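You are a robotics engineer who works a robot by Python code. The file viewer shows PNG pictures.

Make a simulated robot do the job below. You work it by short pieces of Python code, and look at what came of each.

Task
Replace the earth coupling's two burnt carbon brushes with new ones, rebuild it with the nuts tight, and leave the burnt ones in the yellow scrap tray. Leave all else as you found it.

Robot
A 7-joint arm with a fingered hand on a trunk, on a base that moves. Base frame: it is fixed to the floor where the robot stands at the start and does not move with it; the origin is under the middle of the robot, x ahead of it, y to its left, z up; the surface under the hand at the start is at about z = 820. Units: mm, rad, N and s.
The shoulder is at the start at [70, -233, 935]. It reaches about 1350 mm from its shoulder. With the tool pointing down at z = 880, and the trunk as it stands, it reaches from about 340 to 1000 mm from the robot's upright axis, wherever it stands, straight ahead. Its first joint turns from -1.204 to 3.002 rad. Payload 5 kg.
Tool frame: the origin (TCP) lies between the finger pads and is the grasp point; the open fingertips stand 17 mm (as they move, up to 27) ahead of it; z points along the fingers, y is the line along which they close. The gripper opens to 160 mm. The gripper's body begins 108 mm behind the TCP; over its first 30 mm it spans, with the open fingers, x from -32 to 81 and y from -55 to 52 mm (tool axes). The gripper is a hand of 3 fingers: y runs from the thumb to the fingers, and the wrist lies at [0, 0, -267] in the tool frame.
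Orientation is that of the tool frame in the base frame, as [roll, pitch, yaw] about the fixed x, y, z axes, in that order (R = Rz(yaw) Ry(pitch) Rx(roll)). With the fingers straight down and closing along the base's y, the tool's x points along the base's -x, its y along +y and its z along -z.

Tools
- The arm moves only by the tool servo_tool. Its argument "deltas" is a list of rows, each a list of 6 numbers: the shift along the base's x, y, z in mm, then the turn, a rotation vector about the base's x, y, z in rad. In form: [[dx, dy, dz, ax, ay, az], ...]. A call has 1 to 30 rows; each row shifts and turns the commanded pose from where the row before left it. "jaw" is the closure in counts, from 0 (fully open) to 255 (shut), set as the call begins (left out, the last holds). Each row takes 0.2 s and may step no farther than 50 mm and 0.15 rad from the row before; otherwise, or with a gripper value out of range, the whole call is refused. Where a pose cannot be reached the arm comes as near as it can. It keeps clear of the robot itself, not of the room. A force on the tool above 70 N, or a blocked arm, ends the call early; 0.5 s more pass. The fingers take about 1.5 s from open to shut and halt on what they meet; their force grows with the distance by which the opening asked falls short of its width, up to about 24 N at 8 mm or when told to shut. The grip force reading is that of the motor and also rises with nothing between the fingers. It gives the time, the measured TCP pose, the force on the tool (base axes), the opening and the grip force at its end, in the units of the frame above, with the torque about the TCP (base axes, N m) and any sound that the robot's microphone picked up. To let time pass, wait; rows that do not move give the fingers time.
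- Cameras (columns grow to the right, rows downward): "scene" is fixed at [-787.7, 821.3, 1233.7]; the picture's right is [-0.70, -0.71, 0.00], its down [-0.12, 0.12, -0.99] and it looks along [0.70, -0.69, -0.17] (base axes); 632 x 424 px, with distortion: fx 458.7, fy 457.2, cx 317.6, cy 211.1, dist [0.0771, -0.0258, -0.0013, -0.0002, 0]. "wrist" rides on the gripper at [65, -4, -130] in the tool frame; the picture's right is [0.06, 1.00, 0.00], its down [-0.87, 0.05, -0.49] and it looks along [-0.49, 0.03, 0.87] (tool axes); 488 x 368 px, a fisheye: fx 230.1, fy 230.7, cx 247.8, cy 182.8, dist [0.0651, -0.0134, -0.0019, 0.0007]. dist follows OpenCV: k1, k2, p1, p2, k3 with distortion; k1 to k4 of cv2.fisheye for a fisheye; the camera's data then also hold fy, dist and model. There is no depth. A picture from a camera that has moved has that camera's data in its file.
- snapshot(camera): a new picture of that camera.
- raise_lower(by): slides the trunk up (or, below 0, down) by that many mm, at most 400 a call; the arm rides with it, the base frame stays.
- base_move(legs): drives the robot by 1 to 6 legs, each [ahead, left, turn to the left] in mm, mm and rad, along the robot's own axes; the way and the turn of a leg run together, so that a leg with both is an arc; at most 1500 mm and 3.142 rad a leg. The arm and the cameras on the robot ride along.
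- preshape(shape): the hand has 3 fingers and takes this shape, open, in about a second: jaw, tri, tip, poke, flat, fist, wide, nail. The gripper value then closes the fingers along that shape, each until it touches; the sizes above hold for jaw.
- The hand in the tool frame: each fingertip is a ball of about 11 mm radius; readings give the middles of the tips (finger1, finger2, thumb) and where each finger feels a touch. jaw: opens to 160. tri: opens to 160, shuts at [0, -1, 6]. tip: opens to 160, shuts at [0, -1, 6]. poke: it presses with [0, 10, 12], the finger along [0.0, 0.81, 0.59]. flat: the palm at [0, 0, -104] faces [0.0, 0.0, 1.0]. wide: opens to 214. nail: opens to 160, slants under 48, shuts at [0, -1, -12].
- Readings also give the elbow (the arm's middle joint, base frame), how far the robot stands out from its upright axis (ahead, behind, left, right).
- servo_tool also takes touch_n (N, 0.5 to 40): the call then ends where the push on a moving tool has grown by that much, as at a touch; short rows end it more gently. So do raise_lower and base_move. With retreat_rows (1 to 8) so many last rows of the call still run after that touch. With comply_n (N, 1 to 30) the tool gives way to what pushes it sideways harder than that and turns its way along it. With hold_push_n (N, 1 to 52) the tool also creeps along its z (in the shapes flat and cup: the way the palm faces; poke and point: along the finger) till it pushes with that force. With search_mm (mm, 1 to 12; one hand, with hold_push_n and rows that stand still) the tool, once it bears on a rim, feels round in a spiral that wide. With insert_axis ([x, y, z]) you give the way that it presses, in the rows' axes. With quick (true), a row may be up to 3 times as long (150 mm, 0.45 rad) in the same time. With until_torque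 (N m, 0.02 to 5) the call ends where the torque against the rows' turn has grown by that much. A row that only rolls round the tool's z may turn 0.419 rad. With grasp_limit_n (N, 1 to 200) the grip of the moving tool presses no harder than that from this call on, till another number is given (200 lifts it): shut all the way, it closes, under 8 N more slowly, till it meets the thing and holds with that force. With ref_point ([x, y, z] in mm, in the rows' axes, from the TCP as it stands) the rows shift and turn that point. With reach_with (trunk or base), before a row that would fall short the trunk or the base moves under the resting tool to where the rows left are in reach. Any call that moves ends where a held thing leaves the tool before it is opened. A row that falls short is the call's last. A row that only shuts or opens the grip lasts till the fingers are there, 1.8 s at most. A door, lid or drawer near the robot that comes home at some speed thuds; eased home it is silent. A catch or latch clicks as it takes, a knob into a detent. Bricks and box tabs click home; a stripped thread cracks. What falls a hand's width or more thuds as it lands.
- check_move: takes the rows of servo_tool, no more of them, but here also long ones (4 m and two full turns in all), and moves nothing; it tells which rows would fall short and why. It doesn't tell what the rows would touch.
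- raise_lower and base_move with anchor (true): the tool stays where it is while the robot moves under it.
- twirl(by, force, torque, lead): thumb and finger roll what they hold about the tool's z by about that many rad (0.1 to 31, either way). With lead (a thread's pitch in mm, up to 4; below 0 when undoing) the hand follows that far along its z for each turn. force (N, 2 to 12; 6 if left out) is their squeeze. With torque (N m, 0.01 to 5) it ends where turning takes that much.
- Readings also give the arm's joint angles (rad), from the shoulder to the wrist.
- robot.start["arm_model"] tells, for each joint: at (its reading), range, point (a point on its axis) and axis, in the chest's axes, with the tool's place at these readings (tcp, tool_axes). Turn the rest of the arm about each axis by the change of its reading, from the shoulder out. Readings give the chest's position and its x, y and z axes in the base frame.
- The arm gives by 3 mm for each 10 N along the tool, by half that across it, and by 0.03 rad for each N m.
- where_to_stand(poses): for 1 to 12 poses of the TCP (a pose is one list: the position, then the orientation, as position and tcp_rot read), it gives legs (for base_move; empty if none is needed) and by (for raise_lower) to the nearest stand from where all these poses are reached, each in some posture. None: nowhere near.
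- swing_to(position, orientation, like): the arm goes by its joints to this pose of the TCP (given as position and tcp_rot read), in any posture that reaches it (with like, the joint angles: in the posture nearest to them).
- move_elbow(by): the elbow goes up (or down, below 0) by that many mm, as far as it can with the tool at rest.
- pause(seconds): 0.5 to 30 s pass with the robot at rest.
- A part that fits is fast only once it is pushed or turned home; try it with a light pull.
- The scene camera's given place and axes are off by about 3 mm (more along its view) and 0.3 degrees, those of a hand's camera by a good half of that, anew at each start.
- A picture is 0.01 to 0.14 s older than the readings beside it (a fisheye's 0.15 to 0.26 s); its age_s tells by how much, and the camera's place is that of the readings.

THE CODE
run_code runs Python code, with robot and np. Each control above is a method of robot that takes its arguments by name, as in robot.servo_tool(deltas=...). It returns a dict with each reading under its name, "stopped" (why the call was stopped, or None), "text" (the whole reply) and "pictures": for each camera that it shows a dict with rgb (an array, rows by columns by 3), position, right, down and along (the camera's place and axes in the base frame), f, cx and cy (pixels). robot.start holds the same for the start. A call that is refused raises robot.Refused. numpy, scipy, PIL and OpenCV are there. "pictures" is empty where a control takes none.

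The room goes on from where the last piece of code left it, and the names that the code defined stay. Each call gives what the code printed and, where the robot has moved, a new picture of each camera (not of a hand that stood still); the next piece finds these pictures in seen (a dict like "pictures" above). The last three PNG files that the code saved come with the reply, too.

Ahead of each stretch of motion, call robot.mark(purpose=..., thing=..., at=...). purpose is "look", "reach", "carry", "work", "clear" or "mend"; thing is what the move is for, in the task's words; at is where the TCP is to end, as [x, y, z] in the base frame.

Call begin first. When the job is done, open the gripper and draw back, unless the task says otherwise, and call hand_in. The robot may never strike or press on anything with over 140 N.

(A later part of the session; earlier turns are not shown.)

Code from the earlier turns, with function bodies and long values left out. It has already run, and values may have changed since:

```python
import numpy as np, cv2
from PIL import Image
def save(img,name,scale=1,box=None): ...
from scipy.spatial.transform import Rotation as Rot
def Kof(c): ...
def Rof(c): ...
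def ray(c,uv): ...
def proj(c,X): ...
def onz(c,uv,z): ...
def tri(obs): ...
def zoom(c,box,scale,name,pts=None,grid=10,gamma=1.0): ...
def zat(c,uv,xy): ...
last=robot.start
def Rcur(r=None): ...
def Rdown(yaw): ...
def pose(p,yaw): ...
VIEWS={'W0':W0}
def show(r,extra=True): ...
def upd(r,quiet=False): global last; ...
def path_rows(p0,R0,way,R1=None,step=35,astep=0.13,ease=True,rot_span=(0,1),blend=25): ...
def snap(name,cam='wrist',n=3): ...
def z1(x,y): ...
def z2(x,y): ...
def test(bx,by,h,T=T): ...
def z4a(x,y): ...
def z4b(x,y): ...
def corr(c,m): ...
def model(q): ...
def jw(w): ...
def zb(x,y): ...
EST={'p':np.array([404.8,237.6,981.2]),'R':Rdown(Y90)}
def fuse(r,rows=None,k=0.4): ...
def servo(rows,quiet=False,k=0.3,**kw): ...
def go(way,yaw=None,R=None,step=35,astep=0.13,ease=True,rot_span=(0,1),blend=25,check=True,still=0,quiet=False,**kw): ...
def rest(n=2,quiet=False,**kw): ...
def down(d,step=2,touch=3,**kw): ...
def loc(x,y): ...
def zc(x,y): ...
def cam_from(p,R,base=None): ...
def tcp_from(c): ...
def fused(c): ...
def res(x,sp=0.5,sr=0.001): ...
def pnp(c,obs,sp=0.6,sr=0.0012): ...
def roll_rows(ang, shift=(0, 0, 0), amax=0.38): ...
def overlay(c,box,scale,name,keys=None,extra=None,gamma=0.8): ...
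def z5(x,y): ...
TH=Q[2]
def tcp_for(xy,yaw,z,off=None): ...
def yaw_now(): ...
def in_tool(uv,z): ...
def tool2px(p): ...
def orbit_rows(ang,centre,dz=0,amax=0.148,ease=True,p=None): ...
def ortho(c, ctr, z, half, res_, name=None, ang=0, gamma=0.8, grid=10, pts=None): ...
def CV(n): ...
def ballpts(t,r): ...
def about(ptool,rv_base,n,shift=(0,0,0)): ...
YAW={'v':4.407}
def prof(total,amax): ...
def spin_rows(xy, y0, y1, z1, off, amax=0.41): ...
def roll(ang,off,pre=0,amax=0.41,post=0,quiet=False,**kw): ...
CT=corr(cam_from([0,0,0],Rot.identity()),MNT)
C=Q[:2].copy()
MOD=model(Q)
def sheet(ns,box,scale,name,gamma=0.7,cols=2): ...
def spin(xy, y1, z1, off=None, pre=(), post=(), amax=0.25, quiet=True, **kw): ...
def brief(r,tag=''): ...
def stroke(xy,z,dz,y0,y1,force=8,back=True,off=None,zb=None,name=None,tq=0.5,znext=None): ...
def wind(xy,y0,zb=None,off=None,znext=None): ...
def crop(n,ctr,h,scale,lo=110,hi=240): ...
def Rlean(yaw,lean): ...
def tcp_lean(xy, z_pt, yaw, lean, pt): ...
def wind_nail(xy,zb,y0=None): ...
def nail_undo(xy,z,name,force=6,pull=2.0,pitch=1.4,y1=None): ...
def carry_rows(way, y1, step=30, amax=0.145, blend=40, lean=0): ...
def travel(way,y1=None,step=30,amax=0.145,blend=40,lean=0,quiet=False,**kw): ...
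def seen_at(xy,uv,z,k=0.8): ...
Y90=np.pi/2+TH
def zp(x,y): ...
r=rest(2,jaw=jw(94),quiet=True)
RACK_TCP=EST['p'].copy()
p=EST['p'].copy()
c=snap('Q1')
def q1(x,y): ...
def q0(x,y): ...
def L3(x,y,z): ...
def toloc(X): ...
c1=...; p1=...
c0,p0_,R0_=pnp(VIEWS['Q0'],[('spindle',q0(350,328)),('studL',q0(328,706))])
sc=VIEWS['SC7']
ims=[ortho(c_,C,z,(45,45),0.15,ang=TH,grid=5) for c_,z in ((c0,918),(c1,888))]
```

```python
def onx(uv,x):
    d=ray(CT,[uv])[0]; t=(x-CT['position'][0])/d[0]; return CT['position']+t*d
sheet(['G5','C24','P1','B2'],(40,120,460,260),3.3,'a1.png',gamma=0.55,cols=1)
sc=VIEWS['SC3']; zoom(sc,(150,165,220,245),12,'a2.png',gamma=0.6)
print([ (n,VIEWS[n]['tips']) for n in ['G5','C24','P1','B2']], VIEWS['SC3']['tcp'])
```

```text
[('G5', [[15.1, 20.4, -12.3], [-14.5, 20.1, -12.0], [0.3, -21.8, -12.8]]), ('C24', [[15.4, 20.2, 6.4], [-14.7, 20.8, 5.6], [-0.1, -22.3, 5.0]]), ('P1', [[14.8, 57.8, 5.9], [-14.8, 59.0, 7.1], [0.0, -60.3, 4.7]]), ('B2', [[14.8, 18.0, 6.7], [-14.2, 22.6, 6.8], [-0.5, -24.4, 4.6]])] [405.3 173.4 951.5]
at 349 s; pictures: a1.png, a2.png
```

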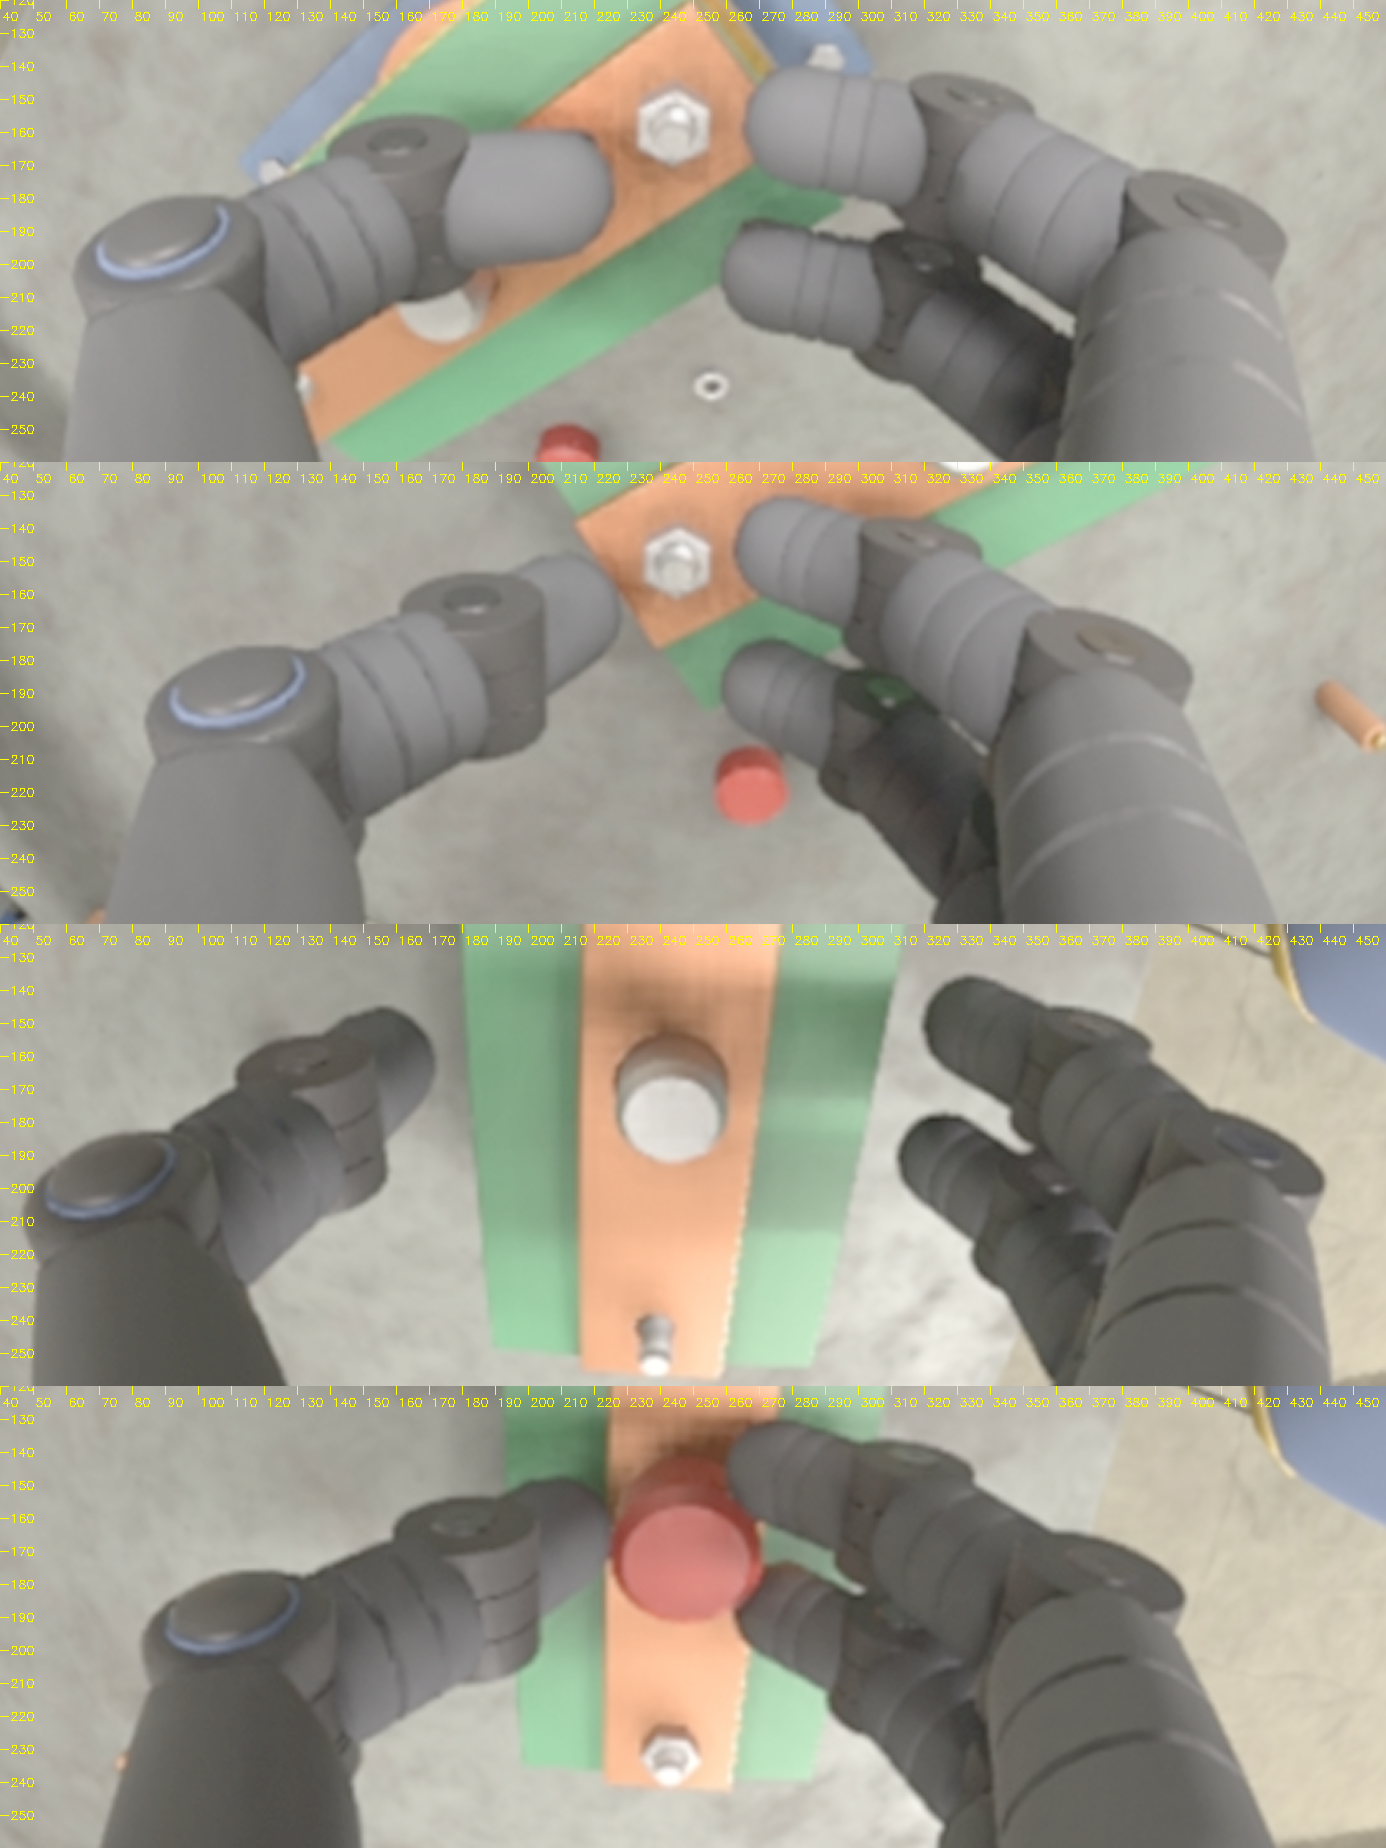

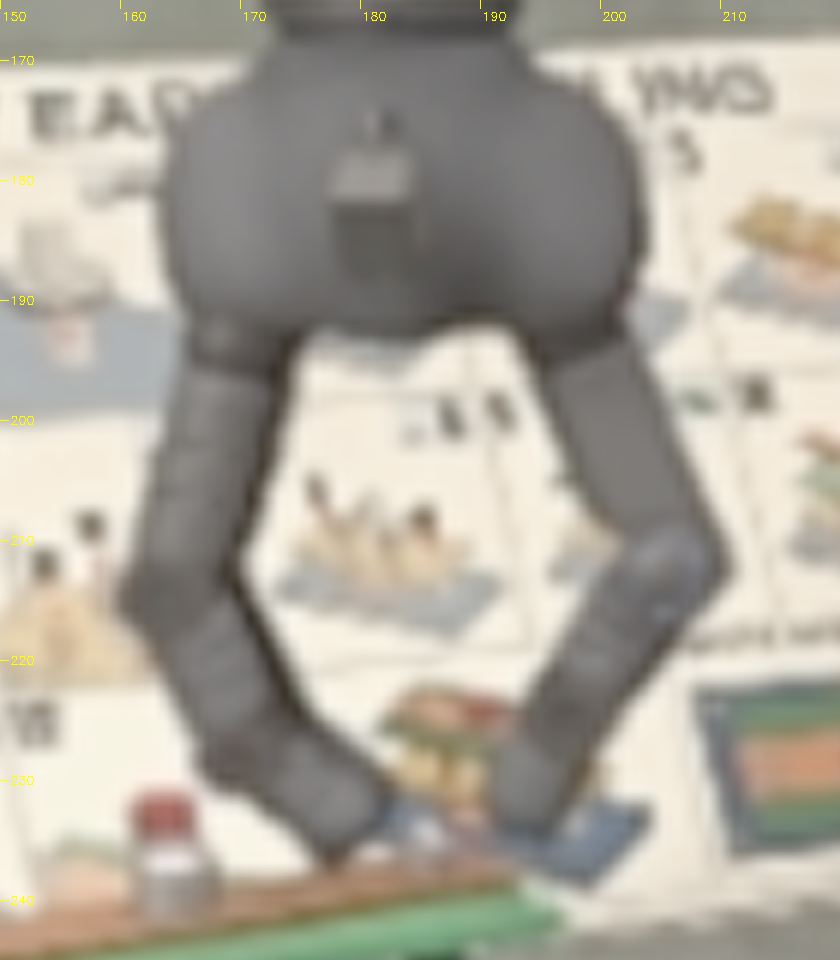

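```python
def sp(x,y,row): return (40+x/3.3,120+(y-462*row)/3.3)
J={}
for nm,row,pk in [('nail',0,[(395,141),(163,234),(975,97),(1208,209)]),('tip',1,[(470,600),(238,690),(922,537),(1108,645)])]:
    J[nm]=[onx(sp(*pk[0],row),13),onx(sp(*pk[1],row),15),onx(sp(*pk[2],row),26.5),onx(sp(*pk[3],row),27.5)]
    print(nm,J[nm])
def hand_caps(shape,w):
    # spheres (centre, radius) in the tool frame for opening w
    td,tm,fd,fm=J[shape]; dy=(w-21)/2; out=[]
    zt,zf=(-13,-11.7) if shape=='nail' else (5,6.2)
    def chain(x,pts,rs):
        for (a,b,ra,rb) in zip(pts[:-1],pts[1:],rs[:-1],rs[1:]):
            for t in np.linspace(0,1,7): out.append((x,a[0]+t*(b[0]-a[0]),a[1]+t*(b[1]-a[1]),ra+t*(rb-ra)))
    chain(0,[(-22-dy,zt),(td[1]-0.85*dy,td[2]),(tm[1]-0.55*dy,tm[2]),(-40,-110)],[11.5,13.5,15.5,15])
    for x in (15,-15): chain(x,[(20.7+dy,zf),(fd[1]+0.85*dy,fd[2]),(fm[1]+0.55*dy,fm[2]),(38,-110)],[10.7,12,13.5,13])
    return np.array(out)
def obstacles(skip):
    O=[(0,0,10,948.5),(0,62,8.5,921.5),(0,-62,8.5,921.5),(0,62,4,947),(0,-62,4,947)]
    for k,(x,y) in BP.items():
        if k!=skip: O.append((x,y,7.5,921.5))
    return O
BP={'FR':(-24,-26),'FL':(-24,26),'BR':(24,-26),'BL':(24,26)}
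def clearance(shape,w,key,yaw,z,off,R=None):
    H=hand_caps(shape,w); R=Rdown(yaw) if R is None else R
    p=np.r_[loc(*BP[key]),0]-R.apply([off[0],off[1],0]); p[2]=z
    Xw=p+R.apply(H[:,:3]); Lc=np.array([toloc(x) for x in Xw]); best=1e9;who=None
    for (ox,oy,r,top) in obstacles(key):
        dr=np.hypot(Lc[:,0]-ox,Lc[:,1]-oy)-r; dz=Lc[:,2]-top
        d=np.where(dz>0,np.hypot(np.maximum(dr,0),dz),dr)-H[:,3]
        if d.min()<best: best=d.min(); who=(ox,oy)
    return best,who
for shape,z in (('tip',908),('nail',889)):
  for key in ('FR','BL'):
    for ox in (7.5,-7.5):
        res_=[(round(clearance(shape,24,key,TH+np.radians(a),z,(ox,0))[0],1),a) for a in range(-45,280,5)]
        pk=[res_[i] for i in range(1,len(res_)-1) if res_[i][0]>=res_[i-1][0] and res_[i][0]>=res_[i+1][0] and res_[i][0]>-3]
        print(shape,key,ox,[(float(a),b) for a,b in pk])
```

```text
nail [array([ 13. , -45.3, -23.8]), array([ 15. , -66.2, -58.1]), array([ 26.5,  44.9, -24.6]), array([ 27.5,  65.2, -58.9])]
tip [array([ 13. , -33.4, -21.5]), array([ 15. , -56. , -55.4]), array([ 26.5,  38.6, -16.3]), array([ 27.5,  52.5, -53.8])]
tip FR 7.5 [(0.9, 55), (-1.7, 165), (-0.9, 175)]
tip FR -7.5 [(1.2, 80)]
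tip BL 7.5 [(-1.7, -15), (-0.9, -5), (0.9, 235)]
tip BL -7.5 [(1.2, 260)]
nail FR 7.5 [(-0.3, 55)]
nail FR -7.5 [(-1.1, 75)]
nail BL 7.5 [(-0.3, 235)]
nail BL -7.5 [(-1.1, 255)]
at 349 s; pictures: none, as the robot has not moved
```

```python
def clear2(shape,w,key,yaw,lx,ly,zc,ox):
    # zc: height of the middle of the two gripping tips
    R=Rdown(yaw)*Rot.from_rotvec([lx,ly,0]); H=hand_caps(shape,w); zt=5.6 if shape=='tip' else -12.3
    p=np.r_[loc(*BP[key]),zc]-R.apply([ox,-0.4,zt])
    Xw=p+R.apply(H[:,:3]); Lc=np.c_[Rot.from_euler('z',-TH).apply(Xw-[C[0],C[1],0])[:,:2],Xw[:,2]]; out=[]
    for (ox_,oy,r,top) in obstacles(key):
        dr=np.hypot(Lc[:,0]-ox_,Lc[:,1]-oy)-r; dz=Lc[:,2]-top
        d=np.where(dz>0,np.hypot(np.maximum(dr,0),dz),dr)-H[:,3]; out.append((round(float(d.min()),1),ox_,oy,top))
    return sorted(out)
for shape in ('tip','nail'):
  for ox in (7.5,-7.5):
    for lx,ly in ((0,0),(0.08,0),(0.15,0),(0,0.12),(0,-0.12),(0.08,0.15),(0.08,-0.15)):
        b=max((clear2(shape,16,'FR',TH+np.radians(a),lx,ly,901.5,ox)[0][0],a) for a in range(30,200,2))
        print(shape,ox,lx,ly,b,clear2(shape,16,'FR',TH+np.radians(b[1]),lx,ly,901.5,ox)[:3])
```

```text
tip 7.5 0 0 (1.6, 56) [(1.6, -24, 26, 921.5), (1.8, 24, -26, 921.5), (4.9, 0, -62, 921.5)]
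tip 7.5 0.08 0 (2.7, 58) [(2.7, 24, -26, 921.5), (2.8, -24, 26, 921.5), (6.9, 0, -62, 947)]
tip 7.5 0.15 0 (3.9, 60) [(3.9, -24, 26, 921.5), (3.9, 24, -26, 921.5), (7.7, 0, 0, 948.5)]
tip 7.5 0 0.12 (1.7, 174) [(1.7, -24, 26, 921.5), (2.0, 0, -62, 921.5), (6.5, 0, -62, 947)]
tip 7.5 0 -0.12 (2.7, 60) [(2.7, 24, -26, 921.5), (3.2, 0, -62, 947), (4.5, 0, -62, 921.5)]
tip 7.5 0.08 0.15 (3.7, 170) [(3.7, -24, 26, 921.5), (4.2, 0, -62, 921.5), (6.9, 0, 0, 948.5)]
tip 7.5 0.08 -0.15 (3.9, 64) [(3.9, 24, -26, 921.5), (4.1, 0, -62, 947), (6.4, -24, 26, 921.5)]
tip -7.5 0 0 (2.5, 82) [(2.5, 24, -26, 921.5), (3.4, 0, -62, 921.5), (7.4, 0, -62, 947)]
tip -7.5 0.08 0 (4.2, 84) [(4.2, 24, -26, 921.5), (4.6, 0, -62, 921.5), (8.3, 0, -62, 947)]
tip -7.5 0.15 0 (5.6, 86) [(5.6, 0, -62, 921.5), (5.7, 24, -26, 921.5), (9.1, 0, -62, 947)]
tip -7.5 0 0.12 (3.1, 76) [(3.1, 0, -62, 921.5), (3.2, 24, -26, 921.5), (7.4, 0, -62, 947)]
tip -7.5 0 -0.12 (2.2, 86) [(2.2, 24, -26, 921.5), (2.6, 0, -62, 921.5), (6.5, 0, -62, 947)]
tip -7.5 0.08 0.15 (4.6, 78) [(4.6, 24, -26, 921.5), (5.0, 0, -62, 921.5), (9.5, 0, -62, 947)]
tip -7.5 0.08 -0.15 (3.3, 90) [(3.3, 24, -26, 921.5), (3.9, 0, -62, 921.5), (7.0, 0, -62, 947)]
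nail 7.5 0 0 (0.0, 54) [(0.0, 24, -26, 921.5), (0.6, 0, -62, 921.5), (0.7, -24, 26, 921.5)]
nail 7.5 0.08 0 (-0.1, 54) [(-0.1, 24, -26, 921.5), (0.5, 0, -62, 921.5), (0.7, -24, 26, 921.5)]
nail 7.5 0.15 0 (-0.2, 54) [(-0.2, 24, -26, 921.5), (0.5, 0, -62, 921.5), (0.7, -24, 26, 921.5)]
nail 7.5 0 0.12 (-1.1, 52) [(-1.1, -24, 26, 921.5), (0.3, 24, -26, 921.5), (0.5, 0, -62, 921.5)]
nail 7.5 0 -0.12 (-0.1, 56) [(-0.1, 24, -26, 921.5), (0.4, 0, -62, 921.5), (2.7, -24, 26, 921.5)]
nail 7.5 0.08 0.15 (-1.0, 52) [(-1.0, -24, 26, 921.5), (-0.8, 24, -26, 921.5), (1.0, 0, -62, 921.5)]
nail 7.5 0.08 -0.15 (-0.7, 56) [(-0.7, 0, -62, 921.5), (0.5, 24, -26, 921.5), (2.7, -24, 26, 921.5)]
nail -7.5 0 0 (-0.8, 74) [(-0.8, 0, -62, 921.5), (-0.6, 24, -26, 921.5), (3.7, 0, -62, 947)]
nail -7.5 0.08 0 (-0.8, 74) [(-0.8, 0, -62, 921.5), (-0.5, 24, -26, 921.5), (3.7, 0, -62, 947)]
nail -7.5 0.15 0 (-0.8, 74) [(-0.8, 0, -62, 921.5), (0.2, 24, -26, 921.5), (3.7, 0, -62, 947)]
nail -7.5 0 0.12 (-1.1, 72) [(-1.1, 24, -26, 921.5), (-1.0, 0, -62, 921.5), (3.5, 0, -62, 947)]
nail -7.5 0 -0.12 (-0.4, 76) [(-0.4, 0, -62, 921.5), (-0.2, 24, -26, 921.5), (4.1, 0, -62, 947)]
nail -7.5 0.08 0.15 (-1.7, 70) [(-1.7, 0, -62, 921.5), (-0.2, 24, -26, 921.5), (2.8, 0, -62, 947)]
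nail -7.5 0.08 -0.15 (-0.9, 76) [(-0.9, 0, -62, 921.5), (0.5, 24, -26, 921.5), (3.6, 0, -62, 947)]
at 349 s; pictures: none, as the robot has not moved
```

```python
EST['p']=0.7*p1+0.3*EST['p']
YFR=TH+np.radians(57); YBL=YFR+np.pi
FR=loc(-23.7,-25.9); BL=loc(24,25.6)
OFF=np.array([7.5,-0.4,0])
upd(robot.preshape(shape='tip'),True)
robot.mark(purpose='reach',thing='spring on the front right burnt brush',at=list(tcp_for(FR,YFR,921.6)))
rows=carry_rows([tcp_for(FR,YFR,980)],YFR,step=5,amax=0.08)
r=servo(rows+[[0]*6],quiet=True,jaw=jw(22)); YAW['v']=YFR; brief(r)
go([tcp_for(FR,YFR,945)],yaw=YFR,step=12,touch_n=4,quiet=True,still=1); brief(last)
c=snap('R0'); cc=CV('R0')
zoom(c,(170,60,340,230),6,'a1.png',gamma=0.8,pts=proj(cc,[np.r_[FR,921],MOD['studR'],MOD['spindle'],MOD['bolt_fr'],MOD['bolt_br']]))
```

```text
t 352.2 pos [382.4, 222.5, 981.2] F [0.4, 0.0, 0.4] M [0.01, -0.02, -0.01] gf 12.0 tips [[15.5, 20.2, 5.9], [-15.0, 20.1, 5.6], [0.1, -25.8, 3.4]] touch None  
 t 354.3 pos [383.6, 220.6, 944.9] F [-0.4, 0.5, 0.3] M [-0.02, 0.01, -0.02] gf 0.1 tips [[14.7, 21.2, 6.7], [-15.4, 21.1, 5.8], [-0.2, -22.7, 5.1]] touch None
at 354 s; pictures: scene, wrist, a1.png
```

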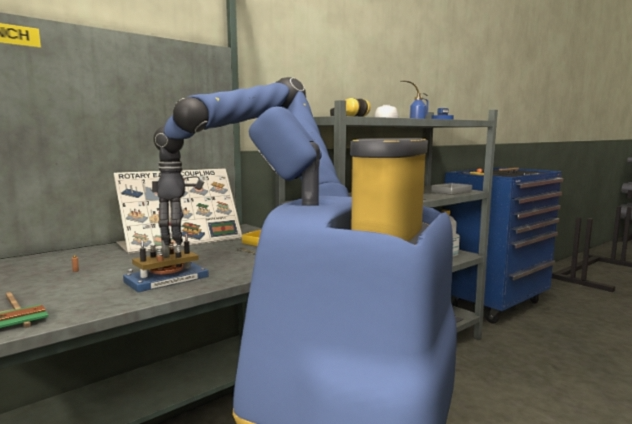

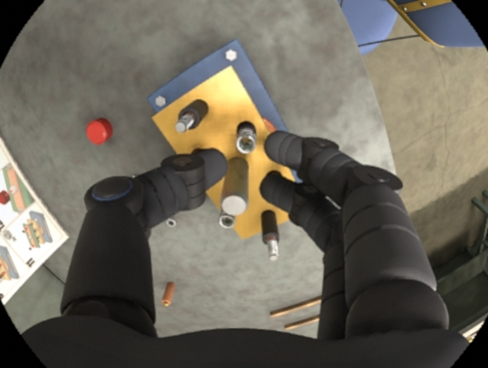

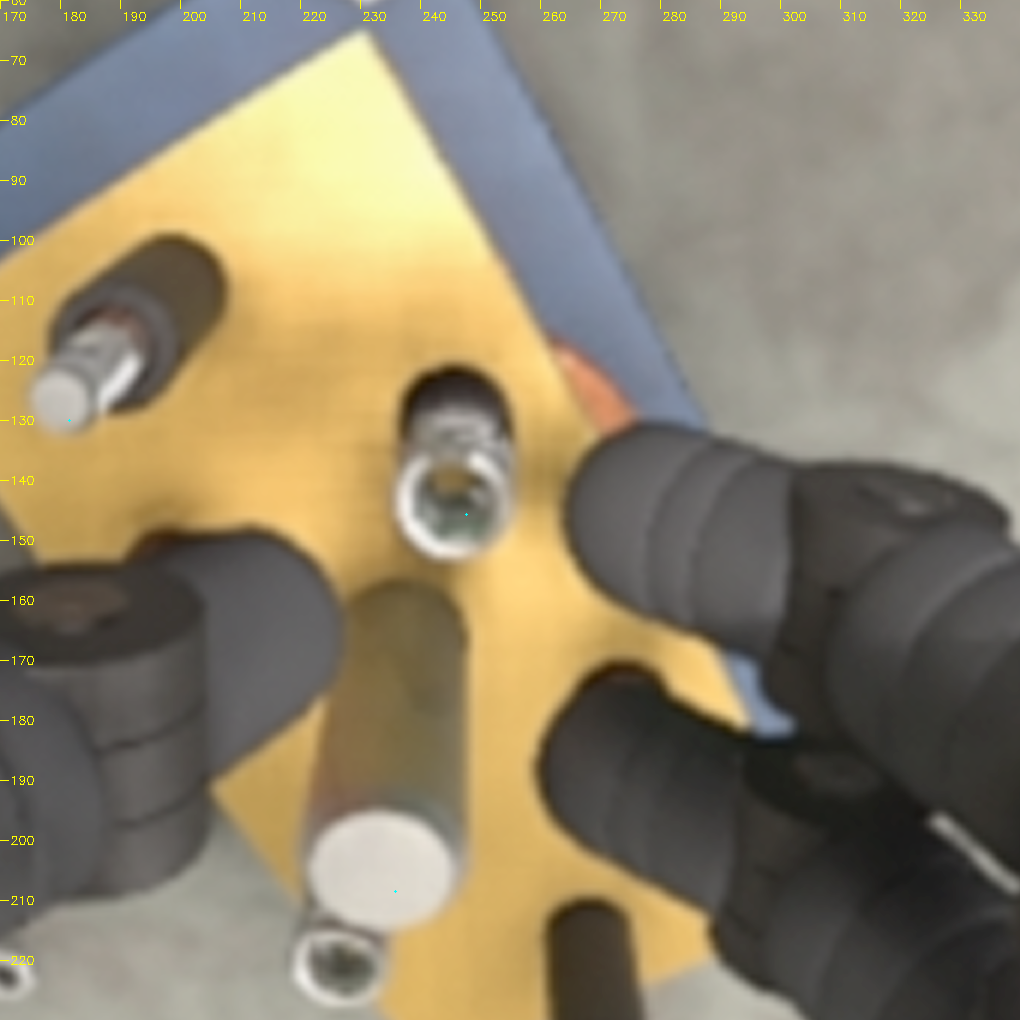

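```python
from scipy import ndimage as ndi
def blob(c,uv,h=9,ch=0,frac=0.5,dark=False):
    x,y=int(round(uv[0])),int(round(uv[1]))
    if x-h<0 or y-h<0 or x+h>=488 or y+h>=368: return None
    w=c['rgb'][y-h:y+h+1,x-h:x+h+1,ch].astype(float); w=cv2.resize(w,None,fx=5,fy=5,interpolation=cv2.INTER_CUBIC)
    if dark: w=-w
    ctr=w[5*h-5:5*h+10,5*h-5:5*h+10].mean(); bg=np.median(np.r_[w[0],w[-1],w[:,0],w[:,-1]])
    if ctr-bg<30: return None
    lab,n=ndi.label(w>bg+frac*(ctr-bg)); k=lab[5*h+2,5*h+2]
    if k==0: return None
    m=ndi.binary_fill_holes(lab==k)
    if m[0].any() or m[-1].any() or m[:,0].any() or m[:,-1].any(): return None
    yy,xx=ndi.center_of_mass(m); return (x-h+(xx-2)/5,y-h+(yy-2)/5)
def bolts(n):
    cc=CV(n); out=[]
    for k in ('bolt_fr','bolt_br','bolt_fl','bolt_bl'):
        uv=proj(cc,MOD[k])[0]; b=blob(VIEWS[n],uv,h=11)
        if b is not None: b=blob(VIEWS[n],b,h=10)
        if b is not None: out.append((k,b))
    return out
def relocate(n,extra,k=0.85):
    ob=bolts(n); print([(a,np.round(b,1).tolist()) for a,b in ob])
    cc,p,R=pnp(VIEWS[n],ob+extra,sp=1.0); print('est was',EST['p'],'rot err',(R*EST['R'].inv()).as_rotvec().round(4).tolist()); EST['p']=k*p+(1-k)*EST['p']; return cc
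cc=relocate('R0',[('studR',(179.8,126.5)),('spindle',(233.3,205))])
Xs=onz(cc,[(245.7,143.8)],921)[0]; print(toloc(Xs),FR)
go([tcp_for(FR,YFR,921.8)],yaw=YFR,step=5,touch_n=3,quiet=True,jaw=jw(18),still=1); brief(last)
c=snap('R1')
sheet(['R1'],(190,110,310,210),8,'a1.png',cols=1)
print(tool2px([[7.5,-0.4,EST['p'][2]-921]]))
```

```text
[('bolt_fr', [230.7, 54.7]), ('bolt_br', [159.9, 100.7])]
pnp rms px 0.2 tcp [382.8 223.1 946.2]
est was [382.5 221.7 945. ] rot err [-0.0035, -0.0001, -0.0023]
[-23.5 -25.2 921. ] [377.8 216. ]
 t 356.1 pos [382.2, 220.1, 921.4] F [-0.1, 0.7, -0.2] M [-0.03, 0.02, 0.0] gf 0.2 tips [[14.7, 20.4, 6.4], [-14.8, 19.9, 6.0], [0.6, -21.0, 4.5]] touch None  
[[244.8 157.9]]
at 356 s; pictures: scene, wrist, a1.png
```

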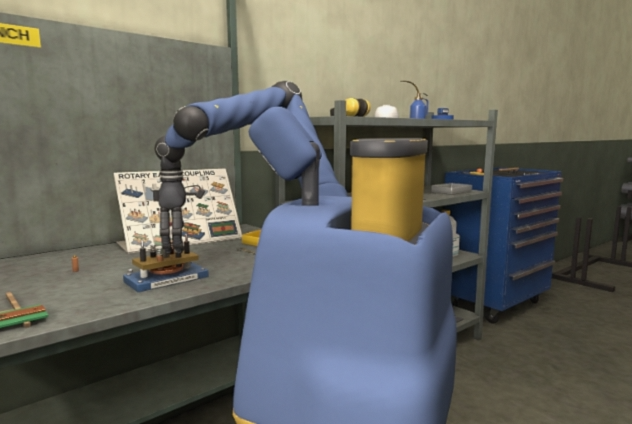

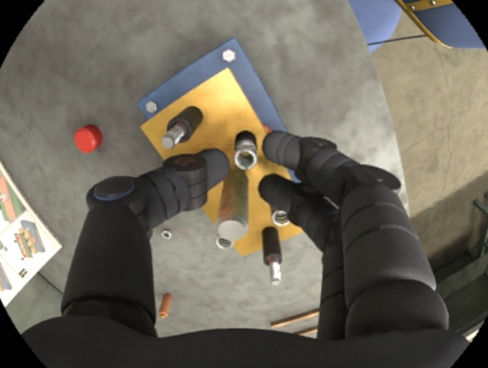

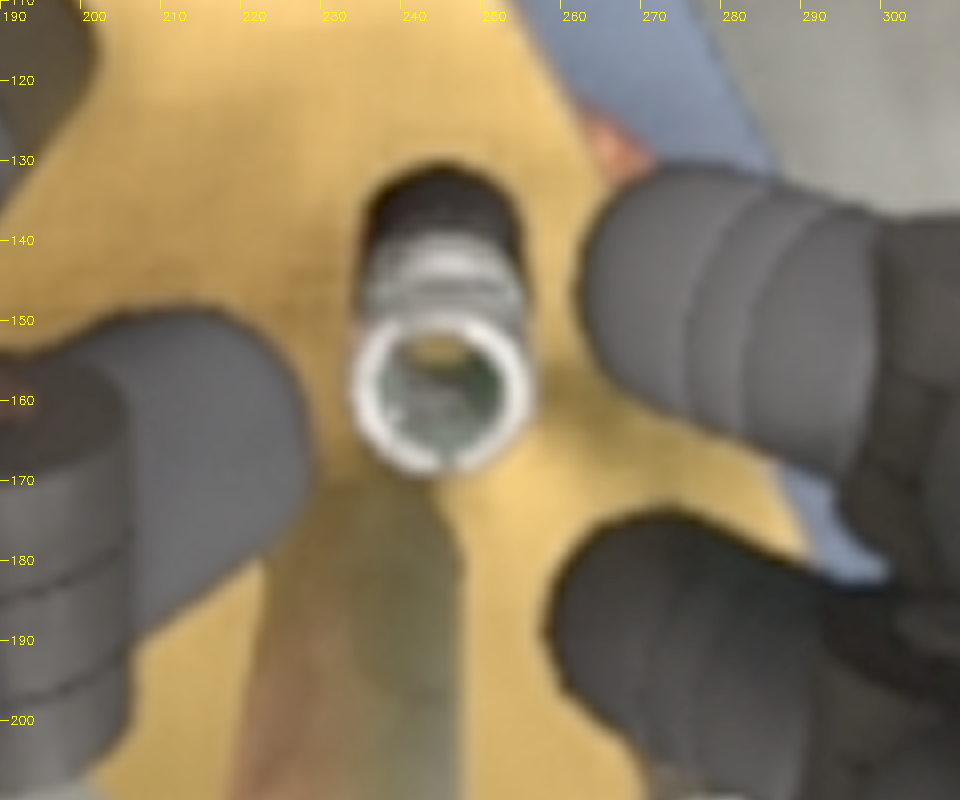

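```python
r=rest(3,jaw=255,grasp_limit_n=4.5,quiet=True); brief(r); snap('R2')
robot.mark(purpose='carry',thing='first spring to the bench',at=[330,150,838])
r=servo([[0,0,d,0,0,0] for d in (1.5,2.5,3,4,4)]+[[0]*6],touch_n=4,quiet=True); brief(r); snap('R3')
sheet(['R2','R3'],(215,115,280,185),10,'a1.png')
```

```text
t 357.5 pos [382.1, 220.0, 921.5] F [0.0, 0.2, 0.2] M [0.01, 0.0, 0.06] gf 3.2 tips [[15.0, 13.3, 7.0], [-13.9, 9.4, 6.4], [0.3, -14.2, 5.5]] touch [[12.1, 6.2, 7.5], [-22.6, 2.6, 6.1], [3.2, -5.9, 4.4]]  
 t 359.1 pos [381.9, 220.4, 935.9] F [-0.9, 0.2, 0.0] M [-0.01, 0.05, 0.04] gf 4.3 tips [[15.0, 13.3, 7.0], [-15.0, 8.9, 6.0], [0.2, -13.7, 5.3]] touch [[12.4, 7.4, 8.0], [-21.7, 3.1, 5.5], [4.1, -5.2, 5.1]]
at 359 s; pictures: scene, wrist, a1.png
```

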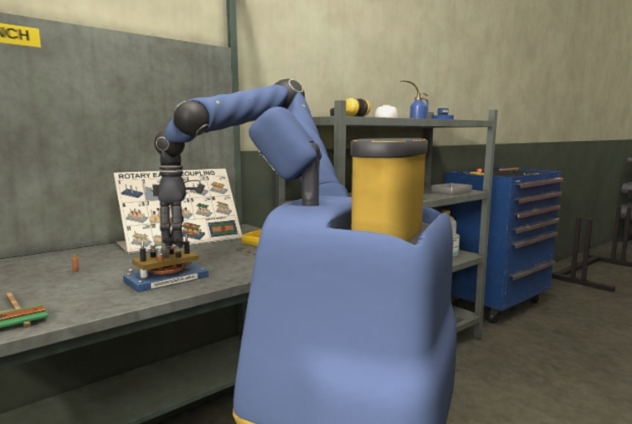

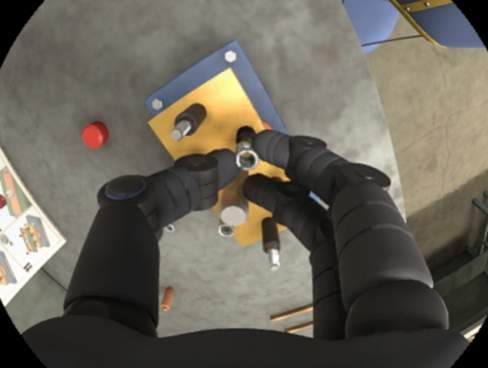

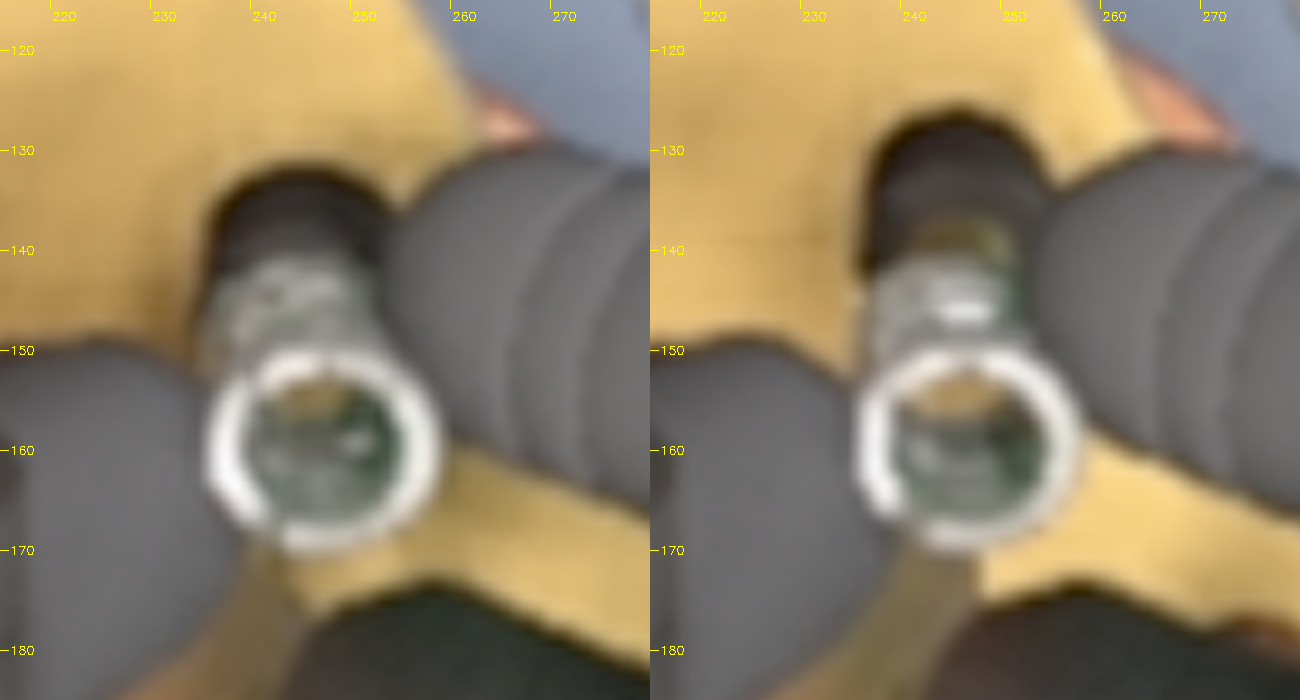

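```python
SPOT=np.array([430,55.])
p=EST['p'].copy()
robot.mark(purpose='carry',thing='first spring to the bench',at=list(tcp_for(SPOT,YFR,839)))
travel([p+[0,0,50],tcp_for(SPOT,YFR,980)+[-8,25,0],tcp_for(SPOT,YFR,900),tcp_for(SPOT,YFR,847)],YFR,step=28,blend=18)
snap('R4')
r=down(11,step=1.0,touch=1.8,quiet=True); brief(r); snap('R5')
sheet(['R4','R5'],(215,115,280,185),10,'a1.png',gamma=0.55)
```

```text
travel t 362.5 pos [433.8, 61.2, 846.1] F [0.7, 0.3, -0.4] M [0.02, 0.03, 0.01] gf 4.3 tips [[15.0, 13.3, 7.0], [-15.0, 8.0, 4.5], [-0.4, -14.6, 4.3]] touch [[11.7, 5.1, 6.4], None, [4.5, -6.4, 5.1]]  
 t 364.5 pos [433.7, 61.6, 839.6] F [0.2, -0.2, 0.6] M [0.0, 0.03, 0.02] gf 4.4 tips [[14.3, 12.9, 6.6], [-15.0, 8.0, 4.5], [-0.4, -14.6, 4.3]] touch [[11.8, 6.2, 7.5], None, [4.0, -5.8, 5.2]] stopped in row 8: the force on the tool changed by as much as was asked; the commanded pose now lies on the row's line, as far along as the tool got
at 364 s; pictures: scene, wrist, a1.png
```

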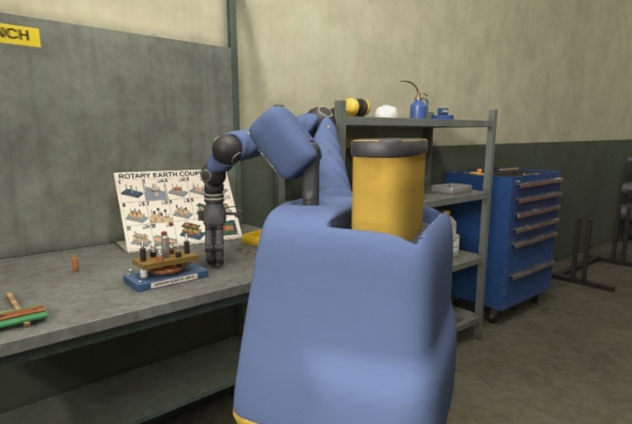

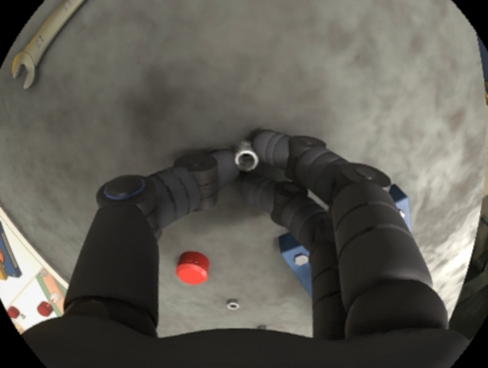

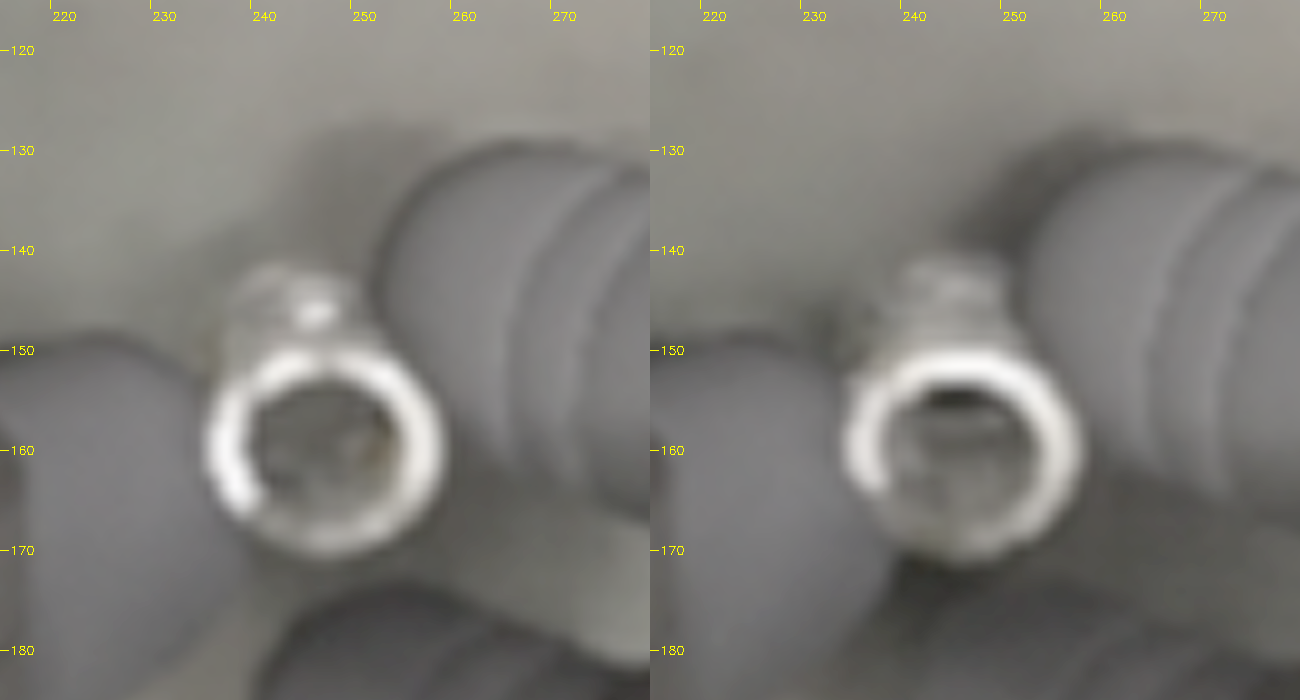

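```python
robot.mark(purpose='clear',thing='first spring',at=list(EST['p']+[0,0,40]))
rest(2,jaw=jw(20),quiet=True); snap('R6'); SPR_TCP=EST['p'].copy(); brief(last)
robot.mark(purpose='reach',thing='front right burnt brush',at=list(tcp_for(FR,YFR,907.5)))
p=EST['p'].copy()
travel([p+[0,0,60],tcp_for(SPOT,YFR,982)+[-8,25,0],tcp_for(FR,YFR,982),tcp_for(FR,YFR,950)],YFR,step=30,blend=14)
go([tcp_for(FR,YFR,930)],yaw=YFR,step=8,touch_n=4,quiet=True,jaw=jw(17)); brief(last)
c=snap('R7'); zoom(c,(150,70,320,240),6,'a1.png',gamma=0.8,pts=proj(CV('R7'),[np.r_[FR,911],MOD['studR'],MOD['spindle']]))
sheet(['R6'],(215,115,280,185),10,'a2.png',gamma=0.55,cols=1)
```

```text
t 365.9 pos [433.7, 61.5, 839.4] F [-1.0, -0.5, 0.7] M [0.01, 0.0, -0.02] gf 0.1 tips [[15.1, 20.4, 7.3], [-15.5, 19.8, 5.6], [-0.7, -23.2, 5.3]] touch None  
travel t 369.3 pos [382.2, 223.9, 950.4] F [-0.3, 0.3, -0.3] M [0.01, -0.03, -0.02] gf 0.1 tips [[15.1, 20.4, 7.3], [-15.5, 19.8, 5.6], [0.5, -23.1, 4.4]] touch None  
 t 370.5 pos [382.3, 220.9, 929.4] F [0.4, 0.1, -1.0] M [0.02, 0.03, -0.03] gf 0.0 tips [[14.5, 19.3, 6.7], [-15.2, 18.9, 7.6], [-0.4, -21.2, 5.7]] touch None
at 371 s; pictures: scene, wrist, a1.png, a2.png
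```

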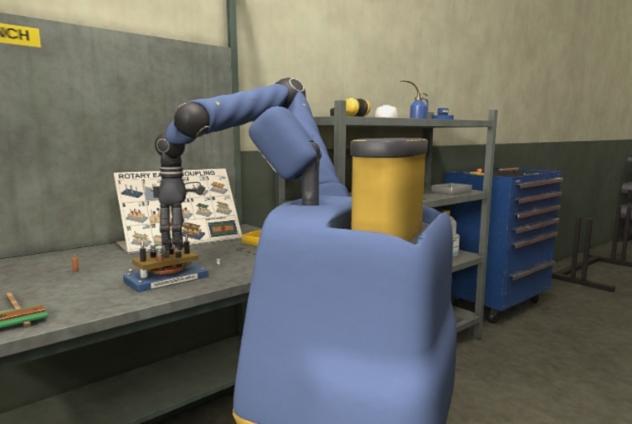

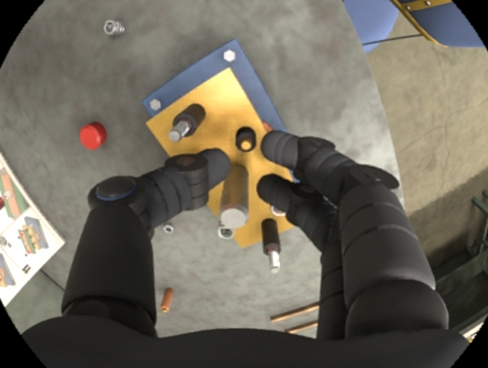

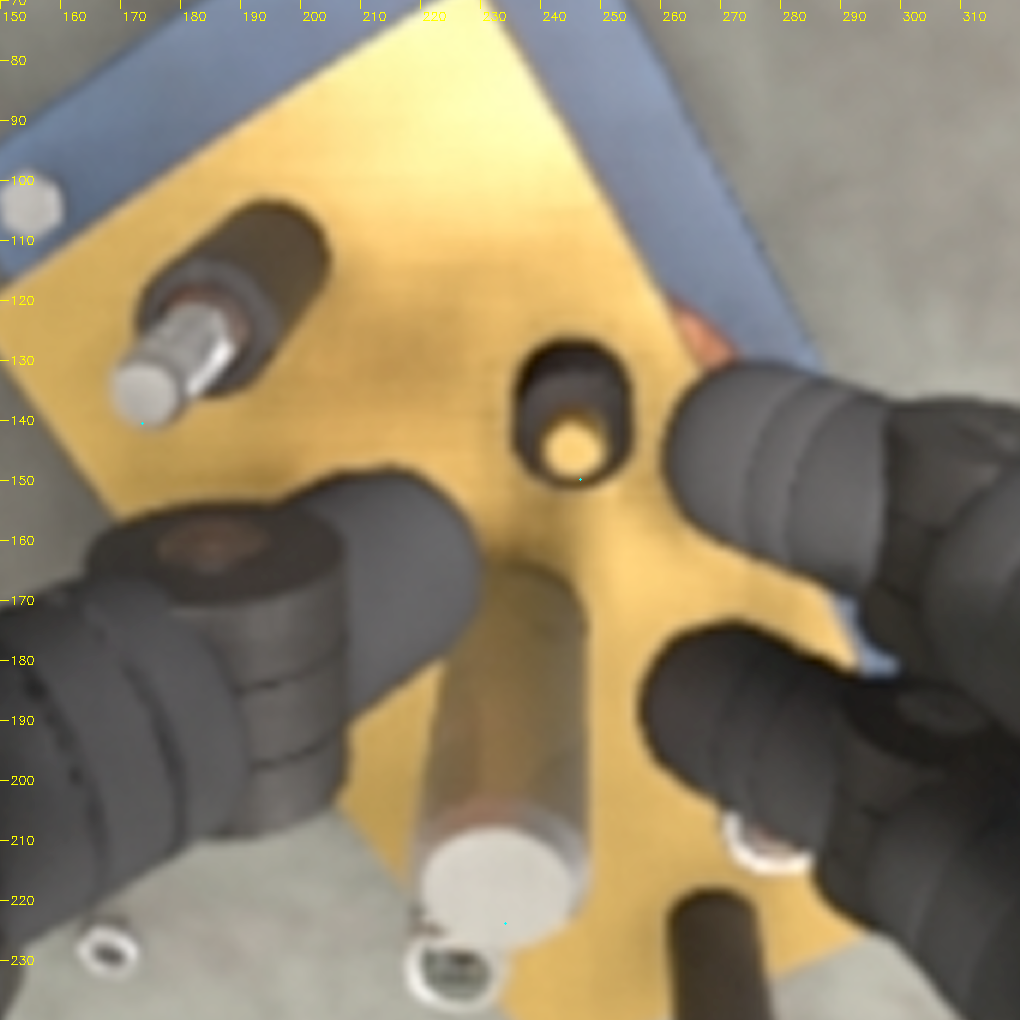

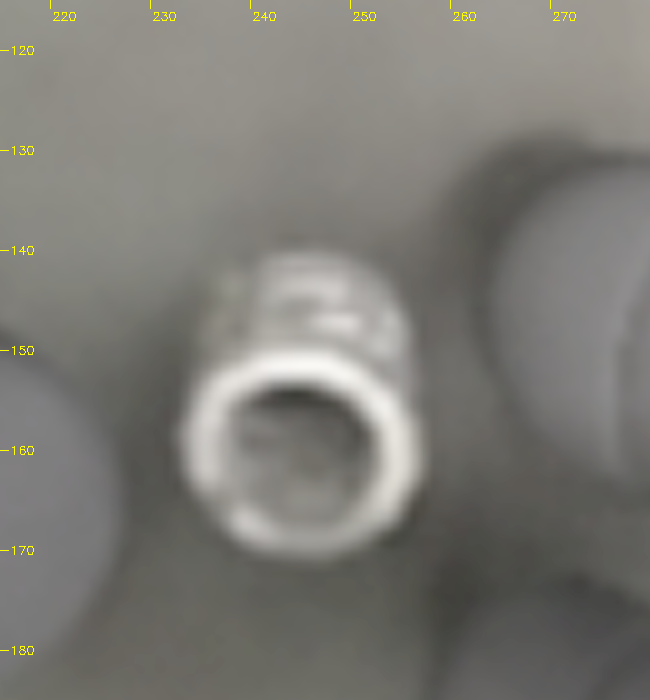

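```python
cc=relocate('R7',[('studR',(174.3,136.2)),('spindle',(232.8,217.7))])
print(toloc(onz(cc,[(245.5,145)],910.5)[0]), toloc(onz(cc,[(245.4,126.3)],888)[0]),toloc(onz(cc,[(235.3,138),(255.5,138)],899)[0]),toloc(onz(cc,[(235.3,138),(255.5,138)],899)[1]))
FR=loc(-23.8,-25.7)
go([tcp_for(FR,YFR,908.3)],yaw=YFR,step=4,touch_n=3,quiet=True,still=1); brief(last)
c=snap('R8'); sheet(['R8'],(190,110,310,230),8,'a1.png',cols=1)
print(tool2px([[7.5,-0.4,EST['p'][2]-910.5]]))
```

```text
[('bolt_fr', [229.0, 55.3]), ('bolt_br', [154.9, 104.2])]
pnp rms px 0.2 tcp [381.9 221.6 934.1]
est was [382.1 221.8 929.8] rot err [0.0018, 0.0021, -0.0017]
[-24.1 -26.3 910.5] [-27.6 -32.8 888. ] [-18.1 -31.4 899. ] [-31.3 -23.9 899. ]
 t 373.0 pos [382.1, 221.9, 905.2] F [-0.1, -0.8, 1.8] M [-0.02, -0.05, 0.01] gf 0.1 tips [[15.1, 18.2, 5.6], [-15.2, 18.9, 7.6], [-0.4, -21.2, 5.7]] touch [None, None, [-1.0, -22.8, 18.0]] stopped in row 9: the force on the tool changed by as much as was asked; the commanded pose now lies on the row's line, as far along as the tool got 
[[244.6 161.9]]
at 373 s; pictures: scene, wrist, a1.png
```

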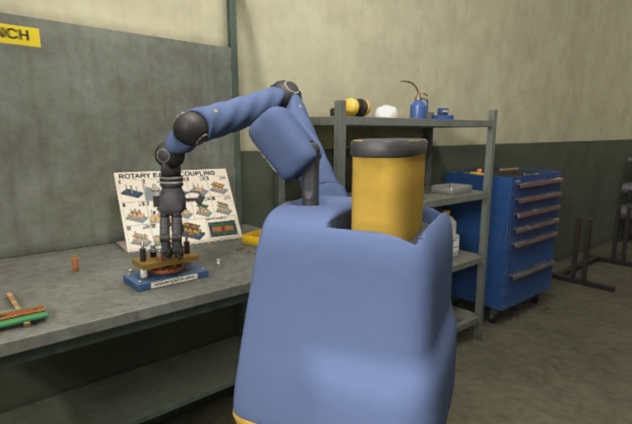

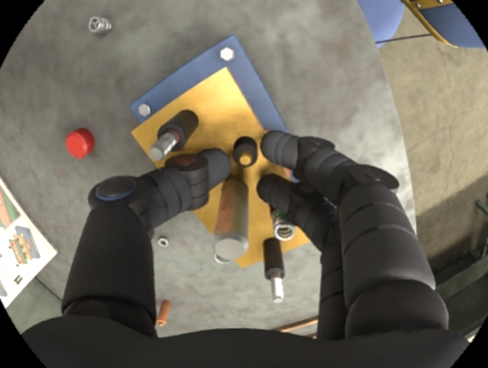

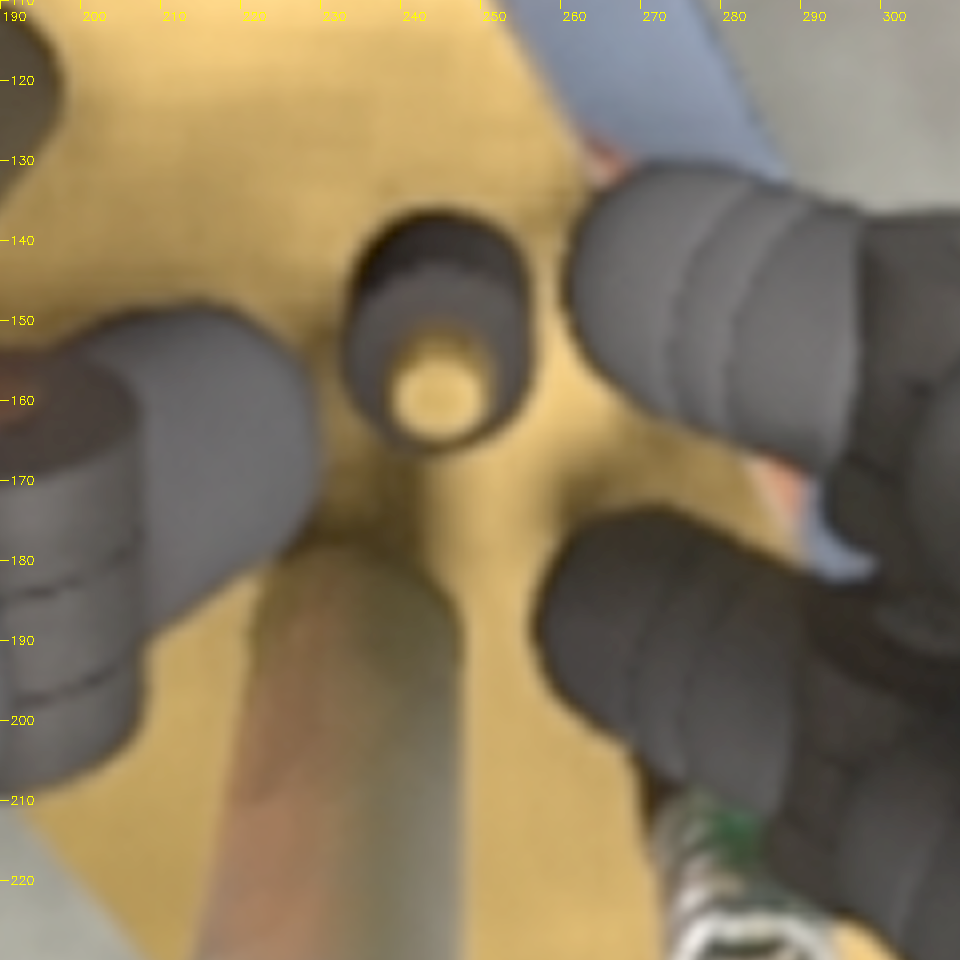

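```python
d=EST['R'].apply([0.6,0,0])+[0,0,2.2]
servo([list(d)+[0,0,0]],quiet=True)
r=rest(3,jaw=255,grasp_limit_n=7,quiet=True); brief(r); snap('R9')
robot.mark(purpose='work',thing='front right burnt brush: draw out',at=list(EST['p']+[0,0,35]))
r=servo([[0,0,d,0,0,0] for d in (1.5,2.5,3,4,4,4,4,4,4,3)]+[[0]*6]*2,touch_n=5,quiet=True); brief(r); print(r.get('mean force')); snap('R10')
sheet(['R9','R10'],(215,110,280,185),10,'a1.png',gamma=0.55)
sc=snap('SC8','scene',4); zoom(sc,(150,215,205,270),14,'a2.png',gamma=0.7)
```

```text
t 374.9 pos [380.4, 221.3, 906.4] F [-0.1, -0.9, -0.1] M [-0.02, 0.01, 0.03] gf 5.0 tips [[14.9, 15.1, 7.3], [-15.0, 9.3, 5.6], [0.0, -15.8, 4.3]] touch [[12.3, 6.9, 6.8], [-22.4, 1.4, 4.7], [4.3, -6.9, 6.2]]  
 t 377.5 pos [382.0, 220.8, 941.7] F [-2.8, -0.3, -1.7] M [-0.02, 0.02, 0.01] gf 7.3 tips [[14.9, 15.1, 7.3], [-15.2, 9.3, 6.8], [0.2, -15.4, 5.1]] touch [[11.9, 7.6, 7.2], [-22.2, 2.1, 5.8], [3.2, -5.9, 6.9]]  
[-2.03, -0.42, -1.17]
at 378 s; pictures: scene, wrist, a1.png, a2.png
```

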